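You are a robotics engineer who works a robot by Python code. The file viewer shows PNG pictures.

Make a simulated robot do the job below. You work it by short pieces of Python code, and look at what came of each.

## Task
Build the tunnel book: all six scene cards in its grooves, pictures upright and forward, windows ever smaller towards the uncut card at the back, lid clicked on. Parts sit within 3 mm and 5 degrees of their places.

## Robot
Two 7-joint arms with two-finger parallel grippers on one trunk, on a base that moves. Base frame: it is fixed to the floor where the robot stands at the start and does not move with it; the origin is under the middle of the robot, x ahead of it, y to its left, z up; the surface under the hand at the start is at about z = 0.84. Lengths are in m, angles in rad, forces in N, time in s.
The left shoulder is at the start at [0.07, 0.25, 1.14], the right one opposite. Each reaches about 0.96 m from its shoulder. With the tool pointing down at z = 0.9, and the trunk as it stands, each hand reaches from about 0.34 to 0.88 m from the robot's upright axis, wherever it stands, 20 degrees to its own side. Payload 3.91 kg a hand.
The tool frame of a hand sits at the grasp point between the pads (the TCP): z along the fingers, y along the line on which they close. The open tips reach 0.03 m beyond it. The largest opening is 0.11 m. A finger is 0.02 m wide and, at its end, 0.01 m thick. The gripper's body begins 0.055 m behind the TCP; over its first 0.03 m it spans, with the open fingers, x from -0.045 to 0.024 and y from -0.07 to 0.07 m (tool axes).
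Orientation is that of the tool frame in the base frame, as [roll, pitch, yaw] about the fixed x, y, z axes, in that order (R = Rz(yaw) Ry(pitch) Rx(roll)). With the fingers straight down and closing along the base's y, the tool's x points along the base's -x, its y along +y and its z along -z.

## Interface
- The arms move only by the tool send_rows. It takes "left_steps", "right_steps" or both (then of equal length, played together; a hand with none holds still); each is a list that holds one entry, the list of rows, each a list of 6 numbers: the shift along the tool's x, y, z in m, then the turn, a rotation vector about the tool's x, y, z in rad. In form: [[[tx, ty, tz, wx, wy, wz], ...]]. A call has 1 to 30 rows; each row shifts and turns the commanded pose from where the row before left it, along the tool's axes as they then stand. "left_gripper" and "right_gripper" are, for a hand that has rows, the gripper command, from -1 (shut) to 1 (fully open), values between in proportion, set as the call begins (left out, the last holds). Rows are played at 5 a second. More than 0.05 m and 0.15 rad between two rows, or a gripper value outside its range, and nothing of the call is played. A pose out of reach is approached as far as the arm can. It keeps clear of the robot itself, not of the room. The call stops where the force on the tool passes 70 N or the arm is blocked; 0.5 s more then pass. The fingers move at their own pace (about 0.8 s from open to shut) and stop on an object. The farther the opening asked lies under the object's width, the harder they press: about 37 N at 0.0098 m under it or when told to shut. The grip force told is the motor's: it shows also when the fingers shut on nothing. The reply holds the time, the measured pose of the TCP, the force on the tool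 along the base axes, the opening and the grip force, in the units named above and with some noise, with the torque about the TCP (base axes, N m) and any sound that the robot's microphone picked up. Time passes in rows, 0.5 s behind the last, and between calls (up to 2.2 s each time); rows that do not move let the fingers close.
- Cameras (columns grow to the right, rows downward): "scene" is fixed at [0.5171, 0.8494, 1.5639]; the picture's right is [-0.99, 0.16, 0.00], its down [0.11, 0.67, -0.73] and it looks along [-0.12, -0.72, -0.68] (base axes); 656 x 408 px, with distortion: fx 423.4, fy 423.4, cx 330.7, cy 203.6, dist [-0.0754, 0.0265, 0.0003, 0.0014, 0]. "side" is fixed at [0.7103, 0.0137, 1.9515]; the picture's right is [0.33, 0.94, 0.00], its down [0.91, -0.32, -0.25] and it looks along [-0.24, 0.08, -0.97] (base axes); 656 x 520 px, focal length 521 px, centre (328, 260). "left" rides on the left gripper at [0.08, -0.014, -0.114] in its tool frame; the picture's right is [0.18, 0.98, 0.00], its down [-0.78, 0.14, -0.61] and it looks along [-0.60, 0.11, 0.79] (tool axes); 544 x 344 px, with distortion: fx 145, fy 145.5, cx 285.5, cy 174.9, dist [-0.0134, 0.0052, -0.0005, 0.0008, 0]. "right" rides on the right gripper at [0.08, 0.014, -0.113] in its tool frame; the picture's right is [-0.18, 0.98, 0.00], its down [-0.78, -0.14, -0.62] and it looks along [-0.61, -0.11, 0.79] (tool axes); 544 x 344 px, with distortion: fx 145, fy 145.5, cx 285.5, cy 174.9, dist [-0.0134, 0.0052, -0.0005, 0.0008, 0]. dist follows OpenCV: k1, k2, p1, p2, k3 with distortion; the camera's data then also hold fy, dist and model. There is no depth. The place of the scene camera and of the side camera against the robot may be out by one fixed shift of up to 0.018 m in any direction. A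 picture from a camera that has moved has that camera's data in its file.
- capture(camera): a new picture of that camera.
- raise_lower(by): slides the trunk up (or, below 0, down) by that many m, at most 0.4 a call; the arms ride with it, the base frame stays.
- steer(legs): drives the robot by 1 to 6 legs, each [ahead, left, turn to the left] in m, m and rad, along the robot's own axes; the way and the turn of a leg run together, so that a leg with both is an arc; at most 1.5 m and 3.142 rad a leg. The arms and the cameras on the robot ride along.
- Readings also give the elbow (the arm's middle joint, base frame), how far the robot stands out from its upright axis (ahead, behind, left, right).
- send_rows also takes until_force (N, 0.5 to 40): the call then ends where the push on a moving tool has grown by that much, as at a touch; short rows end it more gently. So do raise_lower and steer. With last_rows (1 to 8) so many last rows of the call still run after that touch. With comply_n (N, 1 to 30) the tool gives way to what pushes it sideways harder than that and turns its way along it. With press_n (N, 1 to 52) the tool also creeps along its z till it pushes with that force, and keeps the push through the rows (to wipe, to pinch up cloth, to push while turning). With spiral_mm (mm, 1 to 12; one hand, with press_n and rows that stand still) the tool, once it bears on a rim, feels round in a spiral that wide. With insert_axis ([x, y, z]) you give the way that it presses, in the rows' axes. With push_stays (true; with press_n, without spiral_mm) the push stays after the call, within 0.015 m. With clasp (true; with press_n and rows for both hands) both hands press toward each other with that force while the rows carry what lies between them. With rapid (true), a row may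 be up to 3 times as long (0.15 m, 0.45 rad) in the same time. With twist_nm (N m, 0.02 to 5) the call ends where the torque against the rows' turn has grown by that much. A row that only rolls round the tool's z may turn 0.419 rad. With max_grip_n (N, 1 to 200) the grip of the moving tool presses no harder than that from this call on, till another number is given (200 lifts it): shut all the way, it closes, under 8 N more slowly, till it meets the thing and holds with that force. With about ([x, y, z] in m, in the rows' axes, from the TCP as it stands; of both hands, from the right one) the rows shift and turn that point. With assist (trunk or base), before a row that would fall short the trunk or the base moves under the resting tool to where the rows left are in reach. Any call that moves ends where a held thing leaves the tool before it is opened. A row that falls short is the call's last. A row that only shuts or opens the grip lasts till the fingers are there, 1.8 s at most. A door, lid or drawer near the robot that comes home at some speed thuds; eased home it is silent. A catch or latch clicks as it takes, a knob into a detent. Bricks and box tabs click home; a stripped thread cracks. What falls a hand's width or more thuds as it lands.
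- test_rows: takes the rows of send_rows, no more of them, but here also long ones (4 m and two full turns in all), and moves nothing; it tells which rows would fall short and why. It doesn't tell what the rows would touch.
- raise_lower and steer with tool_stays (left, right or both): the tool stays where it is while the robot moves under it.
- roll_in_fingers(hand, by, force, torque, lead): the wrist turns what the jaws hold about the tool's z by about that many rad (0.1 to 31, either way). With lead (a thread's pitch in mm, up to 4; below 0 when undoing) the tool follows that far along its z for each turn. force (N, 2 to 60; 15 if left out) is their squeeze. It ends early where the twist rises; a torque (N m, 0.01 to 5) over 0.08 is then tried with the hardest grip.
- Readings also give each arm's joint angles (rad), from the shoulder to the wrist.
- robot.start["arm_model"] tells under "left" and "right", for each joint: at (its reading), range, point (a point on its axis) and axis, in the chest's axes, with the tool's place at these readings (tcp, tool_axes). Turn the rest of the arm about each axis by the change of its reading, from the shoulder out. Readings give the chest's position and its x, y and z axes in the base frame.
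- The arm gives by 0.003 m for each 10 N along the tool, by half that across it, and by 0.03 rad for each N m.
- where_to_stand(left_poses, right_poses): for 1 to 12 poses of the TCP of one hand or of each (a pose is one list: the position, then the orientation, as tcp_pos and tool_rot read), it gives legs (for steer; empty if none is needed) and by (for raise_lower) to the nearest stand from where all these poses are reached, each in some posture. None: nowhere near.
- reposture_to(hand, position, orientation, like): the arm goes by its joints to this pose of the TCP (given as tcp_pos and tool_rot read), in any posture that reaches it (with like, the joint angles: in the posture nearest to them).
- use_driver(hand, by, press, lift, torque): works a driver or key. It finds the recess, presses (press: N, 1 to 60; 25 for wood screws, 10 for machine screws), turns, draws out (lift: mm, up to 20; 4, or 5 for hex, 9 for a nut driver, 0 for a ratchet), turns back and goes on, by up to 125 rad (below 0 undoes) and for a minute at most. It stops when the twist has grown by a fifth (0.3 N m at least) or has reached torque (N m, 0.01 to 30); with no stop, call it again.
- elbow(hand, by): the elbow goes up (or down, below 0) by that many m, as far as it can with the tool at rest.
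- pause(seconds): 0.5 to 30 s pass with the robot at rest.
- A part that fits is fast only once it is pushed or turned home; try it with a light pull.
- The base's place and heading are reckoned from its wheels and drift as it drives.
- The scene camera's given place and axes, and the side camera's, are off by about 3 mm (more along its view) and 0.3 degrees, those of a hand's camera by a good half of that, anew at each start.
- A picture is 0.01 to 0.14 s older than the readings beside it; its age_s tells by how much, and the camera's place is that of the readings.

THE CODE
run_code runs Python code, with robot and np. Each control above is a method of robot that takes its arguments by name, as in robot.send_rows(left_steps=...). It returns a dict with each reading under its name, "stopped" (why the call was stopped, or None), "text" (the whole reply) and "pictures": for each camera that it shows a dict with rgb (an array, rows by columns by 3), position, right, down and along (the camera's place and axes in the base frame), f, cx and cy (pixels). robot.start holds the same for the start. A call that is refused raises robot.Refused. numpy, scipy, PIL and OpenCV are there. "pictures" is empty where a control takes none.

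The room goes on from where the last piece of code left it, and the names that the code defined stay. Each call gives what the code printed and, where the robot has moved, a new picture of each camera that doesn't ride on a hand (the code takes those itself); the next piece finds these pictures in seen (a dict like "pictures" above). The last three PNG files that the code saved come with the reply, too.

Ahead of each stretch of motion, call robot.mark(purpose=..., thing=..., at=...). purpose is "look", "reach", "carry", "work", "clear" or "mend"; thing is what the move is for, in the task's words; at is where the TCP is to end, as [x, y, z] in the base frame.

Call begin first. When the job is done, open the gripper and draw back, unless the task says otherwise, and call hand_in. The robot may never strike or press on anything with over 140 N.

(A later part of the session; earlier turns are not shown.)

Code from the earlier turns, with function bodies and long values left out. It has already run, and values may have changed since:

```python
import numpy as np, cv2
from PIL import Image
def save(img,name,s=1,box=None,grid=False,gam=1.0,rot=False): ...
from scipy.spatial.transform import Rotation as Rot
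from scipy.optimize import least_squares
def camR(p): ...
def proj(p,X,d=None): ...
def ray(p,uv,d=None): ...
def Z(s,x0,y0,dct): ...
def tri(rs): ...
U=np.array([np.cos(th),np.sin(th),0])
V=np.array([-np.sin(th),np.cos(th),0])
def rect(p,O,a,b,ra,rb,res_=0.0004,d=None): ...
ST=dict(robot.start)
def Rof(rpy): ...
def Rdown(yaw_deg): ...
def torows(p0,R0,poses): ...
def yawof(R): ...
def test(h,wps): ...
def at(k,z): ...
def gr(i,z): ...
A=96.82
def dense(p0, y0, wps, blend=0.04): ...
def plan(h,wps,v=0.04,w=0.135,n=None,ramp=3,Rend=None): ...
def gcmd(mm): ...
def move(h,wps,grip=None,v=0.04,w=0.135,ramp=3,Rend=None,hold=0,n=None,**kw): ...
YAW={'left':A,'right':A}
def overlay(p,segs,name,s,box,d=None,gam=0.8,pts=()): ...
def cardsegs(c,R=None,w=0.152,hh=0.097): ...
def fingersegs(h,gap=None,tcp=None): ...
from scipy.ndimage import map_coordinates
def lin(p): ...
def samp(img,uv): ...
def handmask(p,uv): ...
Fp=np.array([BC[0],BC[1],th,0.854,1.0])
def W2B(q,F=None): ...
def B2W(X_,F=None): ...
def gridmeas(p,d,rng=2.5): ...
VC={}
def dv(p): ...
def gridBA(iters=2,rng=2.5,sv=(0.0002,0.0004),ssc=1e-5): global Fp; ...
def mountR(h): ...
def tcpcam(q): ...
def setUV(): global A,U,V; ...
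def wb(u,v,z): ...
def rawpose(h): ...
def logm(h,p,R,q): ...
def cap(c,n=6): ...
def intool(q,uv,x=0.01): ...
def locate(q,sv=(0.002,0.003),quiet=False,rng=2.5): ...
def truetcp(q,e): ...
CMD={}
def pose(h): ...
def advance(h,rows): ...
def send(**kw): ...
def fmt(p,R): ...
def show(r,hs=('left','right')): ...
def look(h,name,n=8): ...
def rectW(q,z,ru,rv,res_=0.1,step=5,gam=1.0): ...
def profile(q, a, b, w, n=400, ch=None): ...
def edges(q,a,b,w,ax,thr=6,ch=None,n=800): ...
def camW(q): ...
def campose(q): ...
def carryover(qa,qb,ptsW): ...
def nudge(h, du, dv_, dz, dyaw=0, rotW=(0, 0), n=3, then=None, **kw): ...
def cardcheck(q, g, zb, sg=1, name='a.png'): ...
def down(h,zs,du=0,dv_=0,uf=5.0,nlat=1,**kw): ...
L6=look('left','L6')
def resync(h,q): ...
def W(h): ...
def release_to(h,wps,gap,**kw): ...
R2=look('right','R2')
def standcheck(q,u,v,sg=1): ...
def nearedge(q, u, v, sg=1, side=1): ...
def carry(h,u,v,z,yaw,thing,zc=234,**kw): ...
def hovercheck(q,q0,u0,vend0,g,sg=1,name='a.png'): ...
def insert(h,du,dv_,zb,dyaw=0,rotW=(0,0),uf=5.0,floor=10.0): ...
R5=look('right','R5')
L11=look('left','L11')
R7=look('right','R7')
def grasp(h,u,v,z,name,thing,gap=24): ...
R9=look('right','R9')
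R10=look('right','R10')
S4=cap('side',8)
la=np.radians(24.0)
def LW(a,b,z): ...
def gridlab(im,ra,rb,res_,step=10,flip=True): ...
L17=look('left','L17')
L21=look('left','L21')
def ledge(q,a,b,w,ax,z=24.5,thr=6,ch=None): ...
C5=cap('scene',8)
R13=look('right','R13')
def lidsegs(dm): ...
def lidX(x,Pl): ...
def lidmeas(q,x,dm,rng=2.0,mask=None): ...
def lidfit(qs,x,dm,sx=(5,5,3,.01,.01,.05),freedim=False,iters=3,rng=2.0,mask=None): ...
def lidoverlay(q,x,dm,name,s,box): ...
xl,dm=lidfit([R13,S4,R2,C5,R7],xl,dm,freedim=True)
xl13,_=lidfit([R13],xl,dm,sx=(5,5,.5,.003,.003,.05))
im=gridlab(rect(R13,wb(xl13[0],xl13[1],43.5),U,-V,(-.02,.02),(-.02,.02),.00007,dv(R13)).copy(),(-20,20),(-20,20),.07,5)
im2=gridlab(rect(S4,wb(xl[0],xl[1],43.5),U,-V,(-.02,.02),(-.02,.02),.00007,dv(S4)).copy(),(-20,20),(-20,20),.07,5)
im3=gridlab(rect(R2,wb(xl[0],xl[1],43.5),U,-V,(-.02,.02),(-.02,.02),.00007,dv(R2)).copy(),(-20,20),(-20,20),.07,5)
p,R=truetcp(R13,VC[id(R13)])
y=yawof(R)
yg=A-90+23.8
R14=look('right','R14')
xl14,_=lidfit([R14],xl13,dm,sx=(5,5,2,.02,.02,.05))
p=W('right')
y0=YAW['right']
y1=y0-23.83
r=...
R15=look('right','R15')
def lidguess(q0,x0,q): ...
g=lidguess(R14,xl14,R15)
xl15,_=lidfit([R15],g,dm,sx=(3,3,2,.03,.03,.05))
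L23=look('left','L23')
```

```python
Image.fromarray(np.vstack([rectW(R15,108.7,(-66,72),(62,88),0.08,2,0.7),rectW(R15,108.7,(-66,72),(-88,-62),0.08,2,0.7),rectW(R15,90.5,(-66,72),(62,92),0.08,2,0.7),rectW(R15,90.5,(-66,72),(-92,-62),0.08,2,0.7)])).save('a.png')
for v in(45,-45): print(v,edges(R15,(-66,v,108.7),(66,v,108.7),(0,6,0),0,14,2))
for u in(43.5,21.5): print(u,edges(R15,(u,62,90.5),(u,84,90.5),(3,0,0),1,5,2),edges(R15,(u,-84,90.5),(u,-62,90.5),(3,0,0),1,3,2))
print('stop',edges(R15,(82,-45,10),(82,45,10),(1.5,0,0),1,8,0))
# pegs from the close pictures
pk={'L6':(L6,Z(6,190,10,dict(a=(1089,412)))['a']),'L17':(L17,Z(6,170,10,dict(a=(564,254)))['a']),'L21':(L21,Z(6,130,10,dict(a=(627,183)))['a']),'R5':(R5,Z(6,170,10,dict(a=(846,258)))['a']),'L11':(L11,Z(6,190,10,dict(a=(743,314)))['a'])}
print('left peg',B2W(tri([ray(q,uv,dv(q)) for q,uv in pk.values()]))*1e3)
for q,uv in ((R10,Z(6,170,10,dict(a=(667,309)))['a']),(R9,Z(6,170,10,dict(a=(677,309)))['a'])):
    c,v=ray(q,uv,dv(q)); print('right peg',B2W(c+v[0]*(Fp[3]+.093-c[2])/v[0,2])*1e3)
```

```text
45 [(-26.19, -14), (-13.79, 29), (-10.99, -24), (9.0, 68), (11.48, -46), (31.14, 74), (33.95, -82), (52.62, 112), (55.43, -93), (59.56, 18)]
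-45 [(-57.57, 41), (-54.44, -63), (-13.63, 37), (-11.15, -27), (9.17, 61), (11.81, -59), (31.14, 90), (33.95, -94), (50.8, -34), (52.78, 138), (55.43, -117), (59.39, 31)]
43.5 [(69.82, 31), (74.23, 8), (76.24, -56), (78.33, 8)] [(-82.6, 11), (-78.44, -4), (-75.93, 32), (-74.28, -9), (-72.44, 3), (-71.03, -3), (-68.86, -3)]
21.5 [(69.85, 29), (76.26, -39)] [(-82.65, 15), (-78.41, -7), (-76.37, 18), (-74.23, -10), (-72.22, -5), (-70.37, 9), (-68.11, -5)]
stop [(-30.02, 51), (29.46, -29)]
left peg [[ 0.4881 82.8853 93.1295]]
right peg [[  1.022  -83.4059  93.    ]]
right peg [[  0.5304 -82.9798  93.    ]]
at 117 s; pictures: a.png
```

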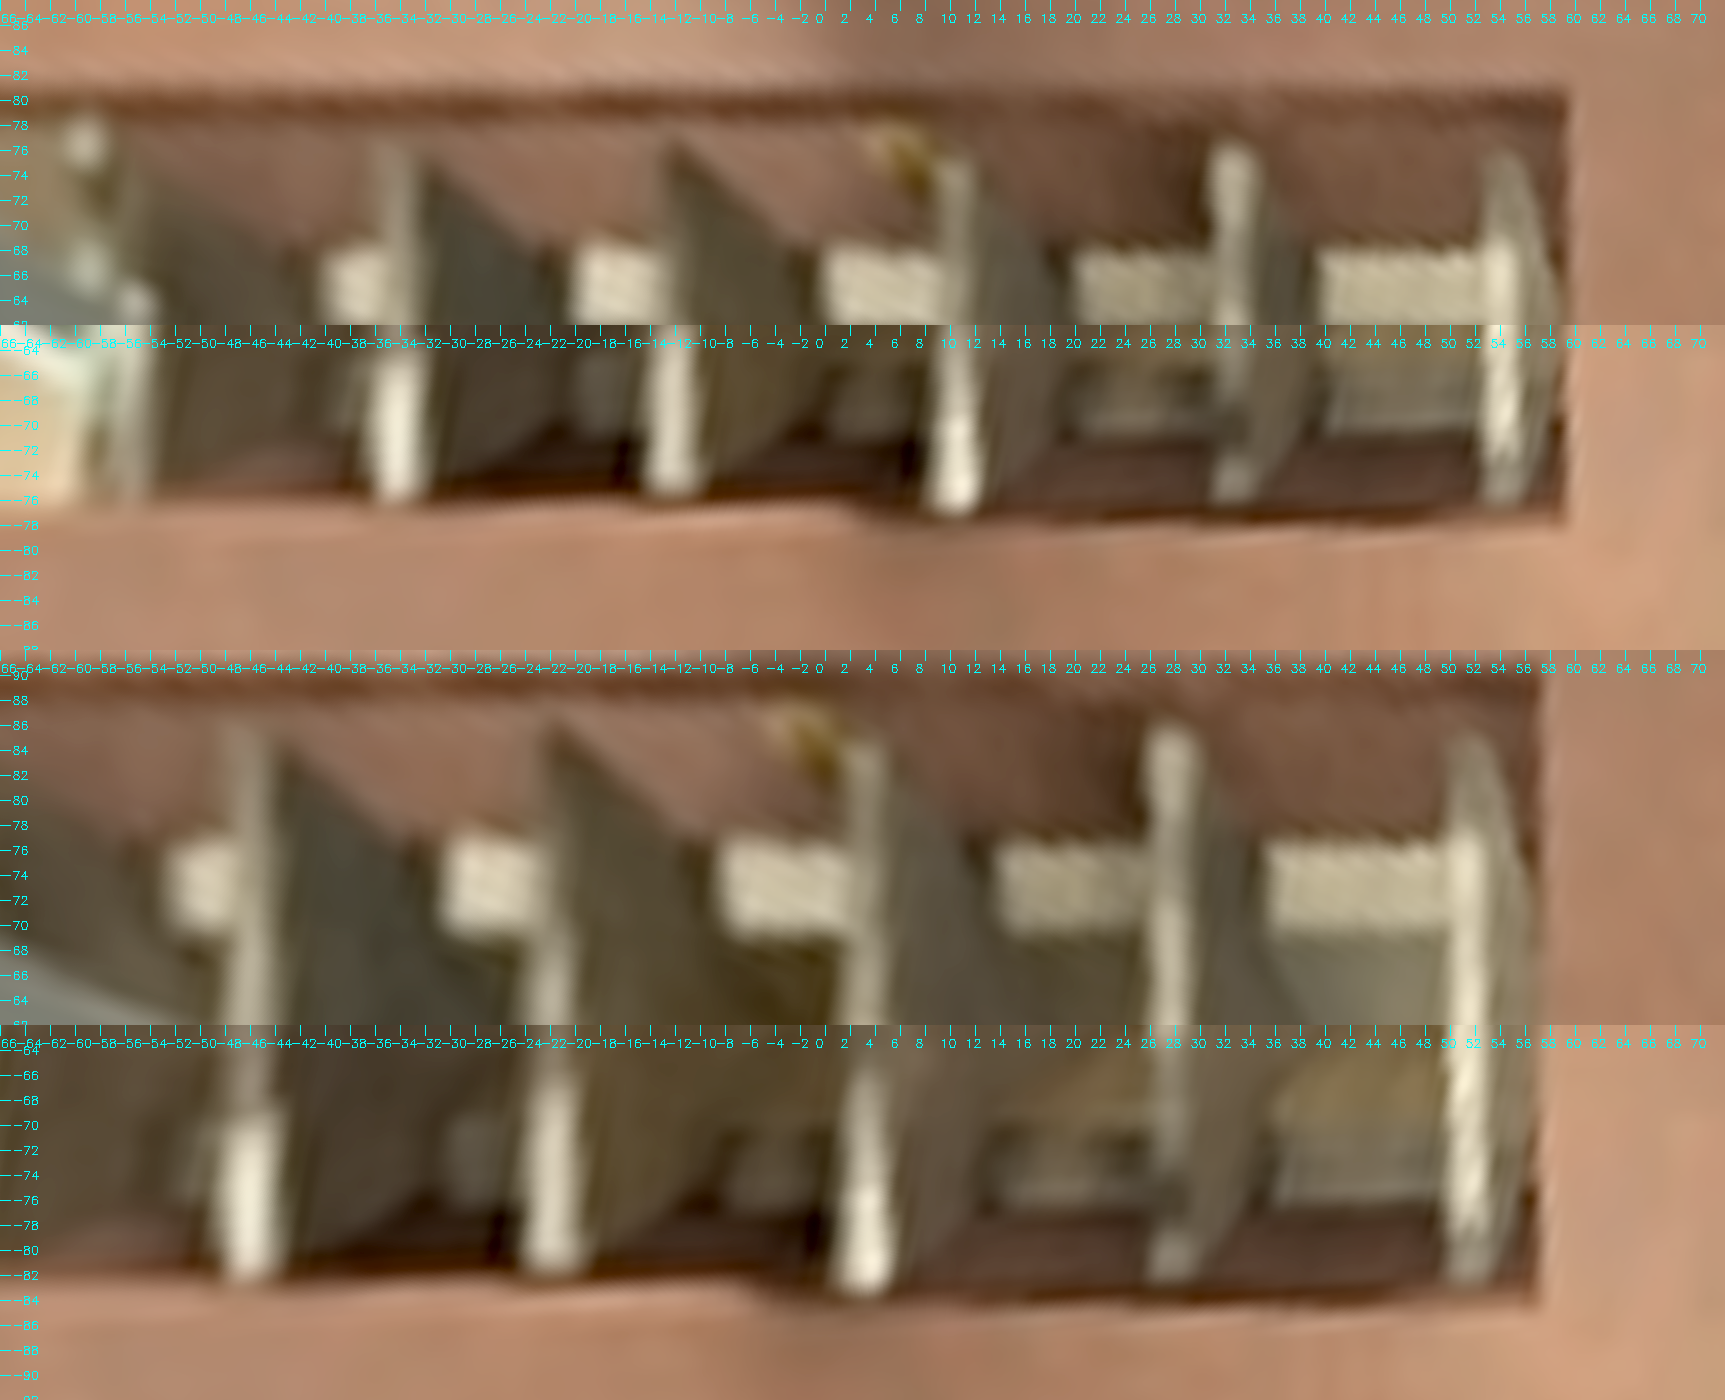

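```python
r=down('right',[0.5,1.5,2.7,3.9,5.1,6.5,8.5,11.5,14.5,16.3,17.5,18.7,19.8,20.8,21.8,22.8,23.8,24.8],-0.25,1.25,5.0,1)
print(r['text'].splitlines()[-3:])
R16=look('right','R16')
g=lidguess(R15,xl15,R16); print(g[:3],np.degrees(g[3:]))
xl16,_=lidfit([R16],g,dm,sx=(3,3,2,.03,.03,.05))
lidoverlay(R16,xl16,dm,'a.png',6,(160,30,400,200));
L24=cap('left',8); save(L24['f32'],'b.png',6,(20,30,260,200),True,0.8)
```

```text
rows 18 went down 21.7 of 24.8
t 121.0 stopped stopped in row 18 (right hand): the force on the tool changed by as much as was asked; the commanded pose now lies on the row's line, as far along as the tool got {'stopped in row 18 (right hand)': "the force on the tool changed by as much as was asked; the commanded pose now lies on the row's line, as far along as the tool got"}
  right cmd [ -0.8   0.2 150.3] yaw 89.97 tilt [-0.  0.] | read [  1.6   0.3 149.6] yaw 89.92 tilt [1.6 5. ] F [0.2, -0.5, 0.8] T [0.03, 0.01, -0.02] gap 0.0227 grip 37.1 j6,7 [1.468, 1.445]
['chest position: [0.0034, 0.0021, 1.1397]', 'chest axes: [[1.0, 0.0, -0.0035], [0.0, 1.0, -0.0016], [0.0035, 0.0016, 1.0]]', "stopped in row 18 (right hand): the force on the tool changed by as much as was asked; the commanded pose now lies on the row's line, as far along as the tool got"]
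locate right 173 mad 0.13 dW [-1.59  1.61 -0.02] rotW [0.9 2.5 0.2] sd [0.11 0.12 0.07 0.46 0.19 0.14]
  right located [ -1.1   0.1 149. ] yaw 89.96 tilt [0.7 1.8] | given [  0.8  -1.6 148.8] yaw 89.95 tilt [-0.1  4.3]
[  0.0621   0.2173 116.4683] [ 0.1904 -0.1241  0.1045]
   right 84 mad 0.15 bias 0.21
lid uvz [  0.03   0.23 116.37] roll,pitch,yaw deg [0.27 0.13 0.1 ] dims [74.96 88.94 62.24 17.89 66.03] sd [0.02 0.05 0.07] [0.07 0.11 0.02]
at 121 s; pictures: scene, side, a.png, b.png
```

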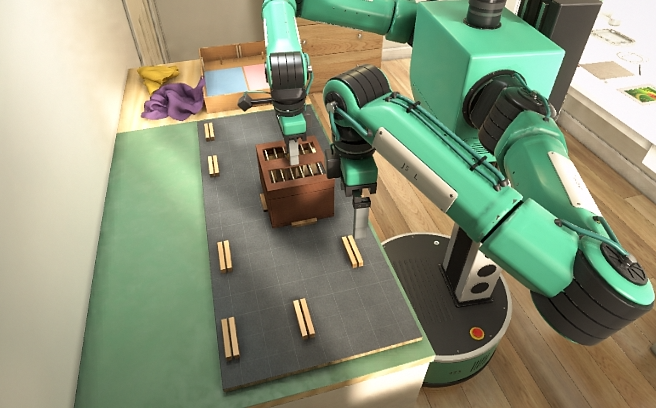

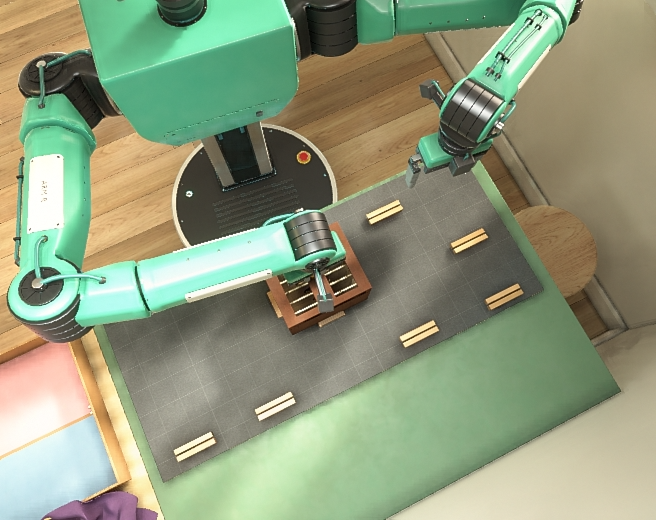

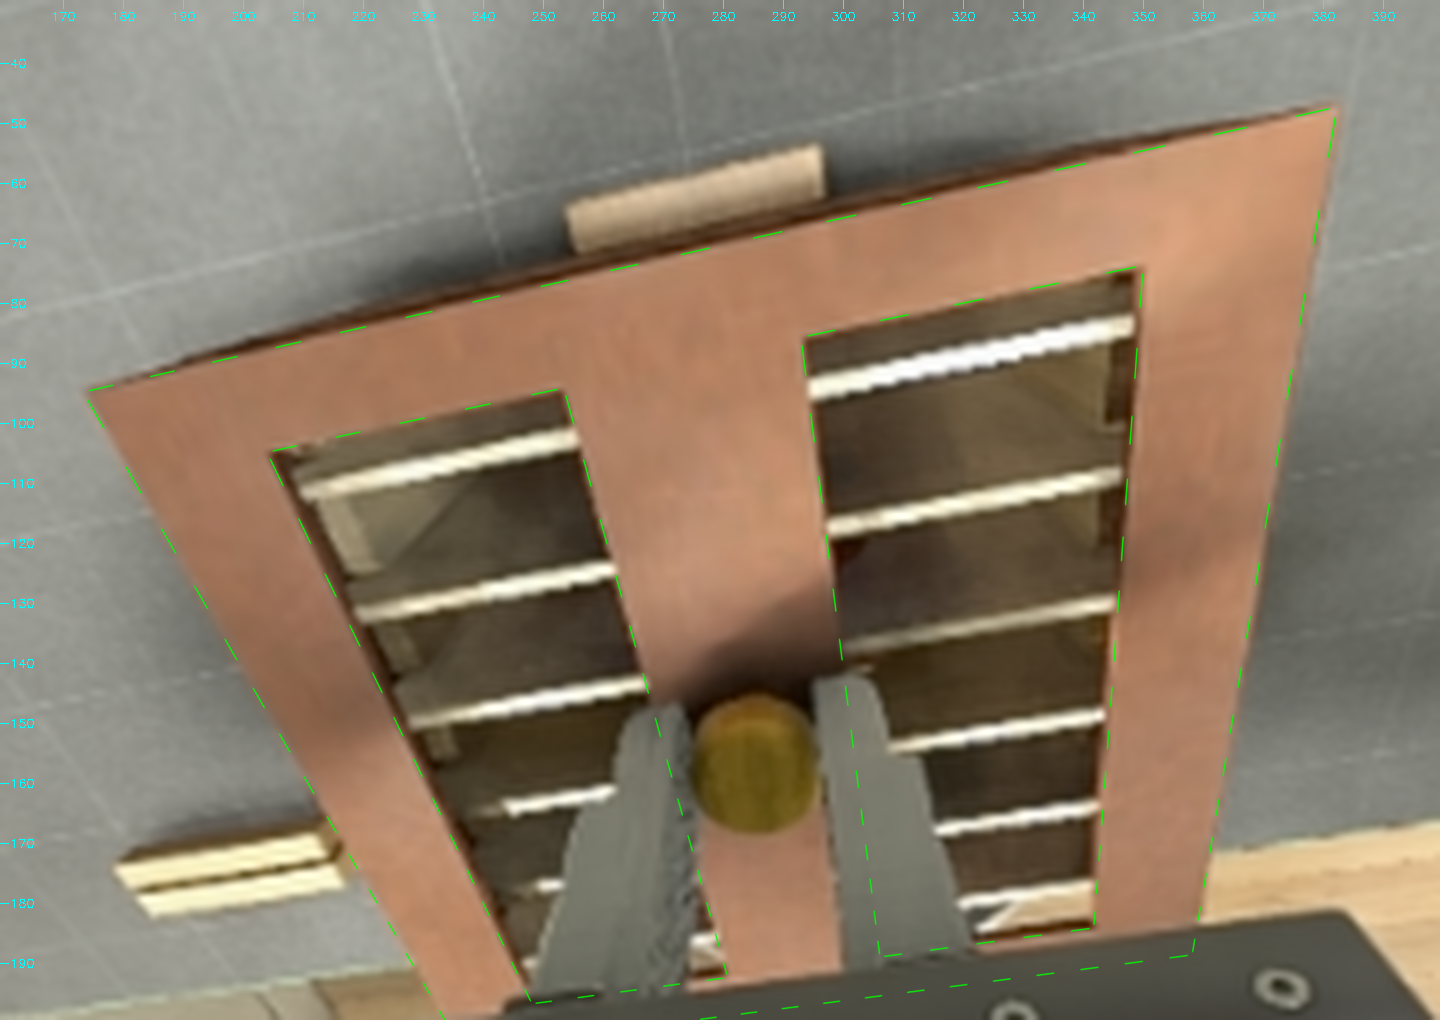

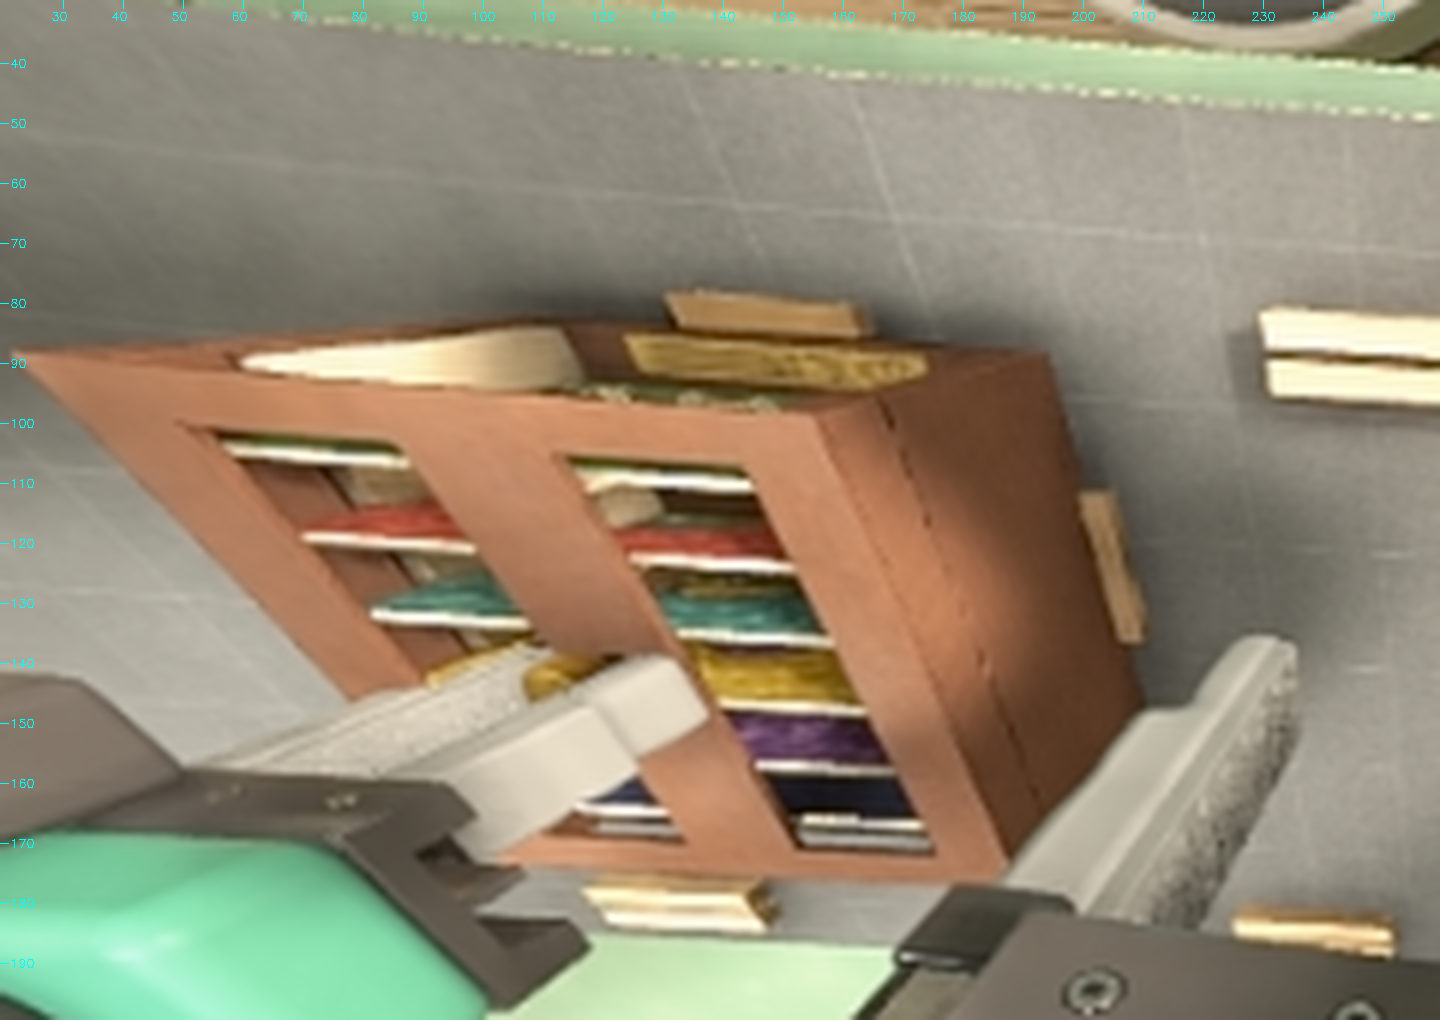

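```python
robot.mark(purpose='work',thing='press the lid home until it clicks',at=wb(-0.8,0.2,148).tolist())
r=send(right_steps=[[[0.]*6]*8],press_n=22)
print(r['text'])
R17=look('right','R17')
g=lidguess(R16,xl16,R17); print(g[:3],np.degrees(g[3:]))
xl17,_=lidfit([R17],g,dm,sx=(3,3,3,.03,.03,.05))
L25=cap('left',8)
Image.fromarray(np.hstack([overlay(q,[],None,9,(145,80,220,185)) for q in (L24,L25)])).save('b.png')
```

```text
time_s: 122.7
left_tcp_pos: [0.4021, 0.349, 1.091]
left_tool_rot: [-3.137, -0.005, -3.137]
left_ft_force: [0.2, 0.2, 0.5]
left_mean force: [0.17, -0.06, -0.21]
left_ft_torque: [0.0, 0.02, 0.0]
left_finger_gap: 0.1097
left_gripper_force: 0.0
left_joint angles: [1.847, 1.314, -1.429, 2.239, 1.892, -1.841, 0.979]
left_elbow: [0.1863, 0.6313, 1.1747]
right_tcp_pos: [0.4857, 0.0713, 1.0015]
right_tool_rot: [-3.141, -0.009, 0.12]
right_ft_force: [2.1, -2.3, 20.2]
right_mean force: [1.5, -1.91, 16.98]
right_ft_torque: [-0.04, 0.01, 0.01]
right_finger_gap: 0.0227
right_gripper_force: 37.1
right_joint angles: [1.792, 0.169, -1.676, 1.754, -1.377, 1.466, 1.445]
right_elbow: [0.4571, -0.3002, 1.2233]
right joints allow a turn about the tool's z of: [1.571, -4.363]
trunk travel left (down, up): [-0.576, 0.364]
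robot x, y, heading: [-0.0028, 0.0001, 0.002]
stands out: [0.592, 0.29, 0.708, 0.354]
chest position: [0.003, 0.0012, 1.14]
chest axes: [[1.0, 0.0, -0.0022], [0.0, 1.0, -0.0011], [0.0022, 0.0011, 1.0]]
heard: snap
locate right 172 mad 0.12 dW [-1.56  1.45  0.18] rotW [ 2.3  0.6 -0. ] sd [0.12 0.12 0.07 0.46 0.21 0.14]
  right located [ -0.7   0.1 147.8] yaw 89.96 tilt [0.7 6.8] | given [  0.9  -1.6 147.5] yaw 89.96 tilt [-1.6  7.4]
[  0.4838   0.1952 115.1798] [ 0.2619 -0.1525  0.097 ]
   right 86 mad 0.13 bias 0.17
lid uvz [  0.43   0.16 115.2 ] roll,pitch,yaw deg [0.27 0.03 0.1 ] dims [74.96 88.94 62.24 17.89 66.03] sd [0.02 0.05 0.07] [0.08 0.1  0.02]
at 123 s; pictures: scene, side, b.png
```

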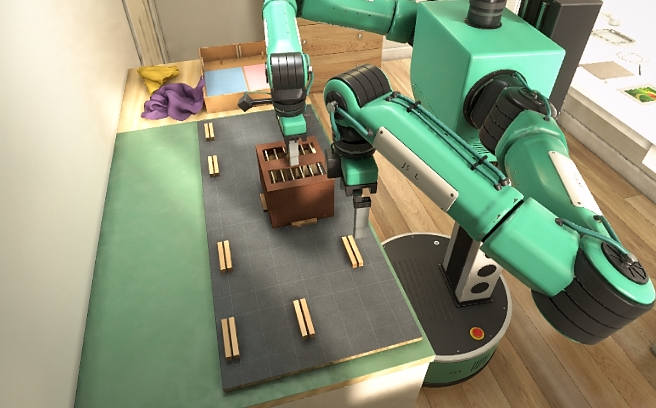

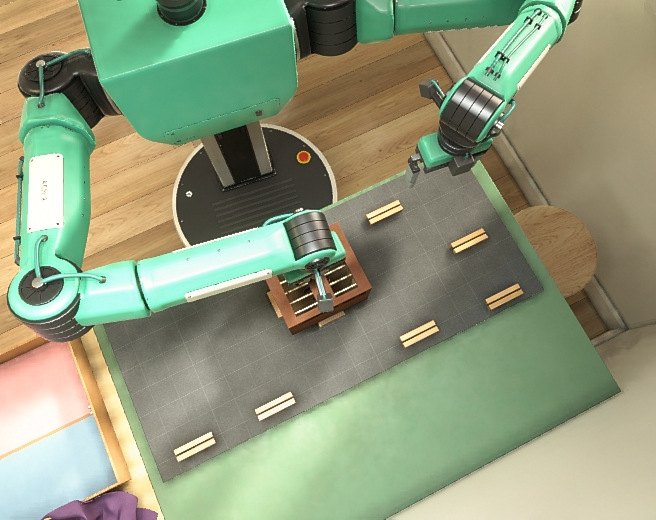

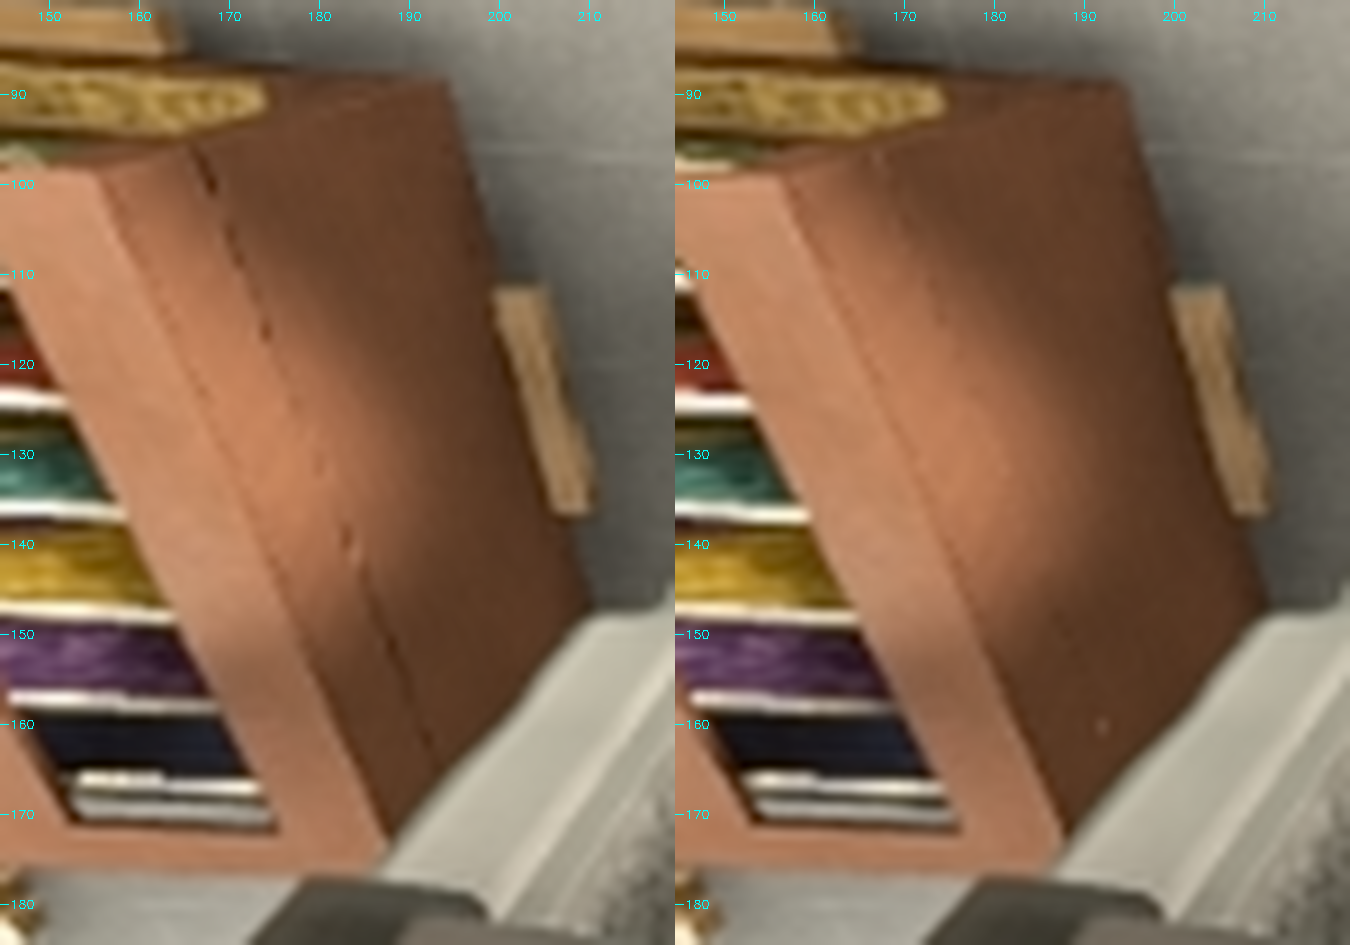

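```python
r=robot.pause(seconds=0.5); ST.update({k:v for k,v in r.items() if k!='pictures'})
print(r['right_mean force'],r['right_tcp_pos'],r.get('heard'))
```

```text
[1.85, -2.43, 20.18] [0.4857, 0.0714, 1.0015] None
at 123 s; pictures: scene, side
```

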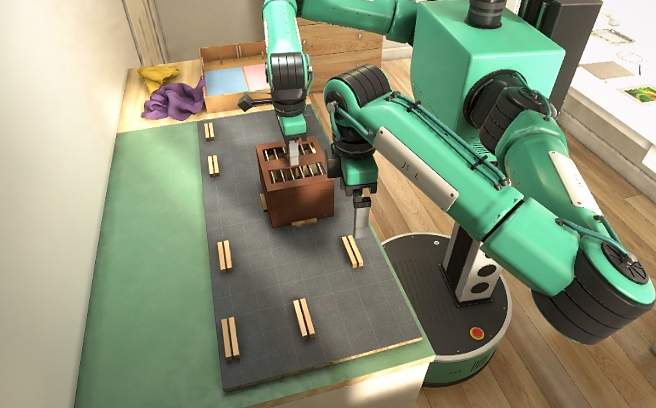

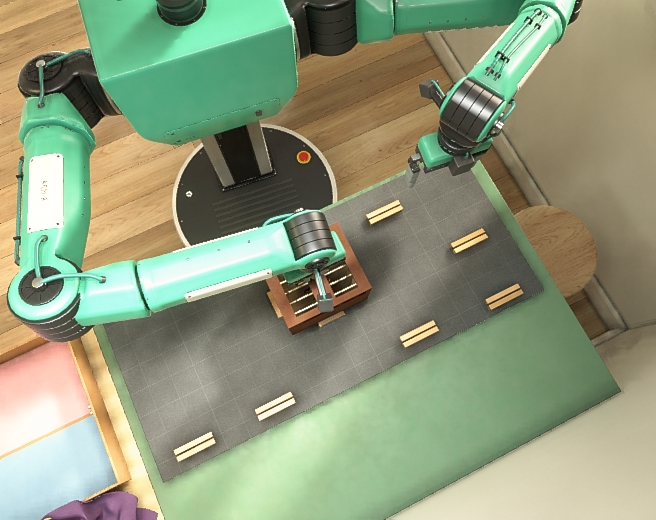

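```python
robot.mark(purpose='work',thing='light pull to check the lid',at=wb(-0.8,0.2,149).tolist())
def up(mm,n):
    r=send(right_steps=[[[0,0,-mm/n/1e3,0,0,0]]*n+[[0.]*6]*3]); print('up',mm,'F',r['right_ft_force'],'mean',r.get('right_mean force'),'z',r['right_tcp_pos'][2],r.get('heard')); return r
r=up(5.0,3); f1=r['right_mean force'][2]
k=(20.2-f1)/5.0; need=float(np.clip((f1+3.2)/k,0,4)); print('N/mm',k,'further',need)
r=up(need,2)
R18=look('right','R18')
g=lidguess(R17,xl17,R18)
xl18,_=lidfit([R18],g,dm,sx=(3,3,3,.03,.03,.05))
L26=cap('left',8)
Image.fromarray(np.hstack([overlay(q,[],None,9,(145,80,220,185)) for q in (L25,L26)])).save('b.png')
```

```text
up 5.0 F [3.0, 1.6, 7.8] mean [2.81, 1.56, 8.01] z 1.0015 None
N/mm 2.4379999999999997 further 4.0
up 4.0 F [4.0, -0.5, -0.8] mean [2.73, -0.55, -0.57] z 1.0015 None
locate right 173 mad 0.13 dW [-1.7   1.46  0.16] rotW [2.3 0.2 0. ] sd [0.11 0.12 0.07 0.46 0.2  0.14]
  right located [ -0.8   0.1 147.8] yaw 89.96 tilt [0.8 5.4] | given [  0.9  -1.6 147.6] yaw 89.96 tilt [-1.4  5.6]
   right 87 mad 0.14 bias 0.17
lid uvz [  0.3    0.15 115.18] roll,pitch,yaw deg [ 0.27 -0.02  0.1 ] dims [74.96 88.94 62.24 17.89 66.03] sd [0.02 0.05 0.07] [0.07 0.1  0.02]
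at 126 s; pictures: scene, side, b.png
```

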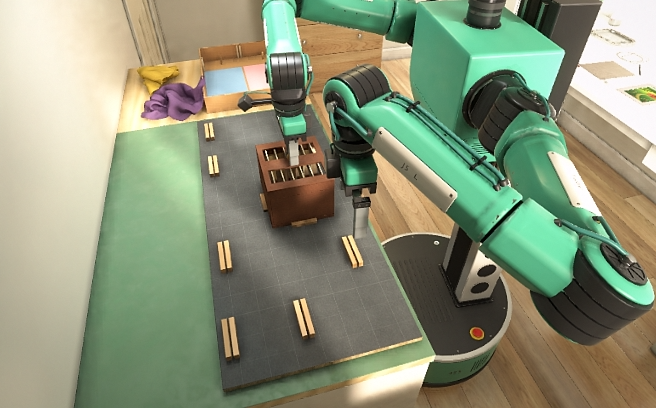

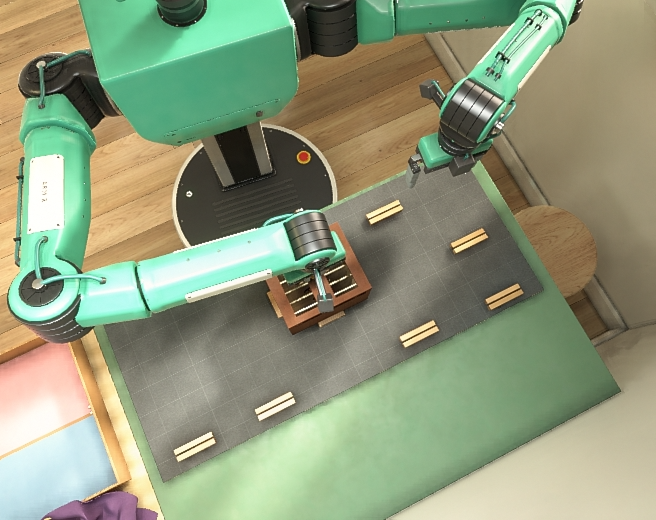

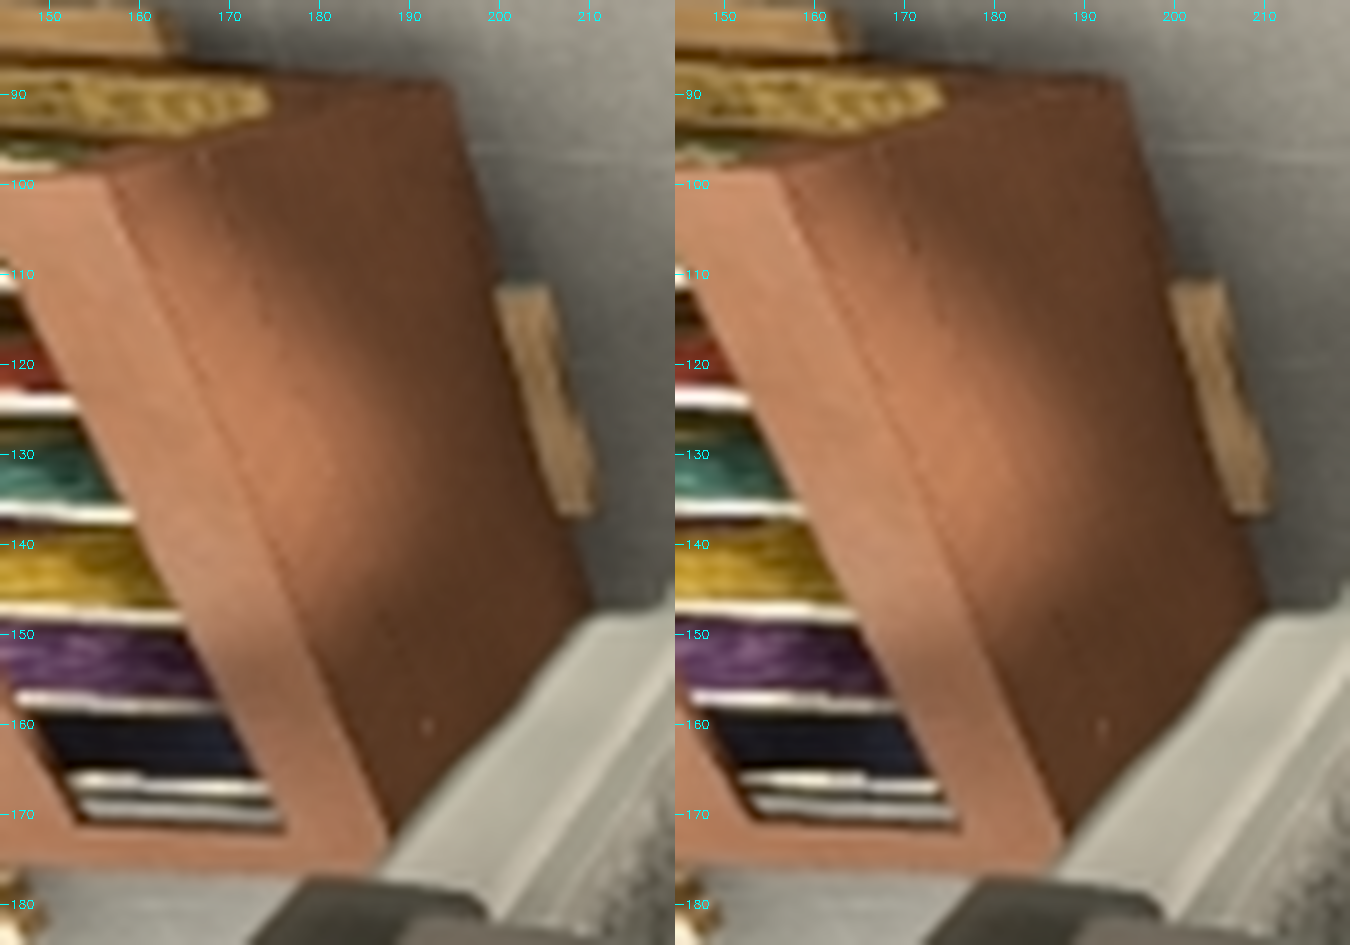

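```python
r=up(1.1,2)
R19=look('right','R19')
g=lidguess(R18,xl18,R19)
xl19,_=lidfit([R19],g,dm,sx=(3,3,3,.03,.03,.05))
L27=cap('left',8)
Image.fromarray(np.hstack([overlay(q,[],None,9,(145,80,220,185)) for q in (L26,L27)])).save('b.png')
```

```text
up 1.1 F [0.7, 0.0, -6.1] mean [0.08, -0.2, -5.6] z 1.0017 None
locate right 173 mad 0.12 dW [-1.67  1.08 -1.24] rotW [3.7 0.7 1.6] sd [0.11 0.11 0.07 0.45 0.19 0.14]
  right located [ -1.2   0.5 148. ] yaw -89.96 tilt [ 0.4 -0. ] | given [  0.5  -0.8 149.1] yaw 89.95 tilt [-3.3  0.7]
   right 86 mad 0.14 bias 0.18
lid uvz [ -0.25   0.62 115.37] roll,pitch,yaw deg [0.22 0.11 0.15] dims [74.96 88.94 62.24 17.89 66.03] sd [0.02 0.05 0.07] [0.07 0.1  0.02]
at 127 s; pictures: scene, side, b.png
```

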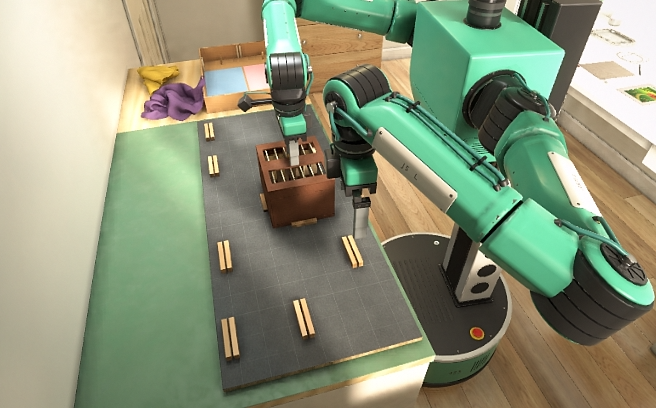

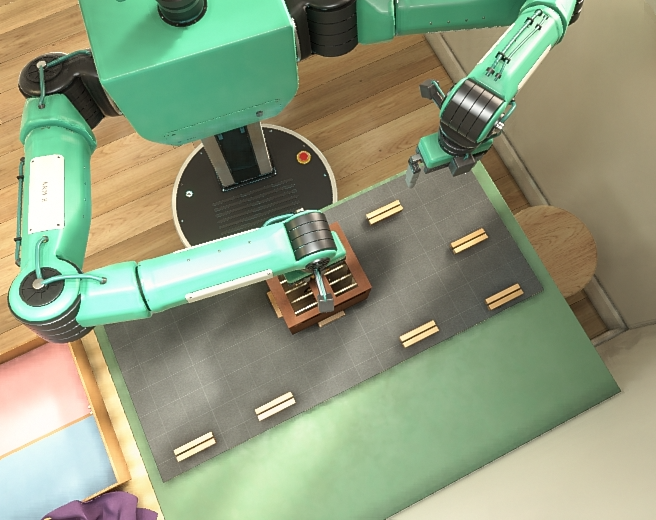

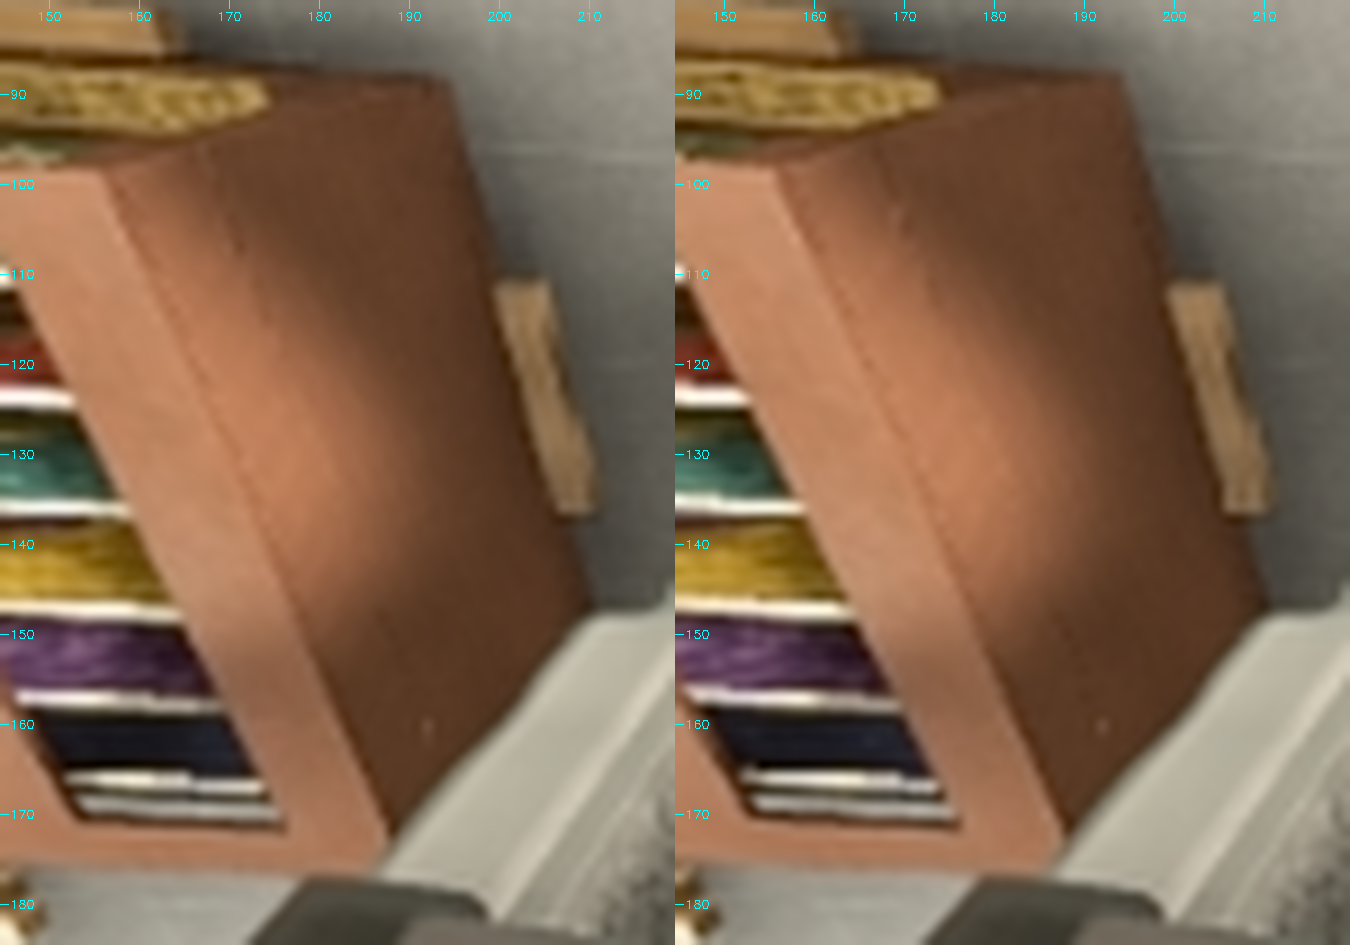

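```python
parkR=np.array([0.44,-0.26,1.10])
robot.mark(purpose='clear',thing='lid of the tunnel book',at=parkR.tolist())
r=send(right_steps=[[[0,0,0.001,0,0,0],[0,0,0.001,0,0,0]]]); print(r['right_ft_force'],r.get('heard'))
resync('right',R19); p=W('right'); y=YAW['right']
r=send(right_steps=[[[0.]*6]],right_gripper=gcmd(45)); print(r['right_ft_force'],r['right_finger_gap'],r.get('heard'))
r=move('right',[(wb(p[0],p[1],175),y,0.001),(wb(p[0],p[1],235),y,0.04),(parkR,y)],grip=110); print(r.get('heard'))
R20=look('right','R20'); L28=look('left','L28'); S6=cap('side',8); C6=cap('scene',8)
xf,_=lidfit([S6,C6,L28,R20],np.array([0,0.3,115.2,0,0,0]),dm,sx=(3,3,3,.03,.03,.05))
save(S6['f32'],'a.png',8,(240,205,390,345),True,0.8)
save(L28['f32'],'b.png',6,(10,50,250,200),True,0.8)
save(R20['f32'],'c.png',3,None,True,0.8)
```

```text
[0.4, 2.1, 2.7] None
[0.0, 0.3, 0.5] 0.0445 None
t 131.3 stopped None {}
  right cmd [ -83.5 -323.7  247.4] yaw 89.97 tilt [0. 0.] | read [ -81.5 -325.4  248. ] yaw -89.96 tilt [-1.6  1. ] F [-1.2, 0.2, 0.9] T [0.0, 0.02, 0.0] gap 0.1099 grip 0.1 j6,7 [1.747, 1.035]
None
locate right 133 mad 0.12 dW [-1.56  1.63  0.65] rotW [-0.4  0.8  0.8] sd [0.26 0.32 0.25 0.97 0.59 0.42]
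  right located [ -83.  -324.6  246.9] yaw -89.94 tilt [-0.3 -0.7] | given [ -81.4 -326.1  246.2] yaw -89.99 tilt [0.1 0.1]
locate left 144 mad 0.20 dW [-0.25 -1.96  1.03] rotW [3.3 1.1 0.7] sd [0.16 0.3  0.18 0.81 0.34 0.21]
  left located [-48.  284.2 238.5] yaw 83.44 tilt [2.3 4.3] | given [-47.6 285.7 237.5] yaw 83.40 tilt [5.5 2.8]
   side 140 mad 0.26 bias 0.09
   scene 131 mad 0.17 bias 0.06
   left 102 mad 0.25 bias 0.03
   right 118 mad 0.15 bias 0.12
lid uvz [ -0.33   0.49 115.83] roll,pitch,yaw deg [0.06 0.03 0.17] dims [74.96 88.94 62.24 17.89 66.03] sd [0.02 0.02 0.02] [0.02 0.03 0.02]
at 131 s; pictures: scene, side, a.png, b.png, c.png
```

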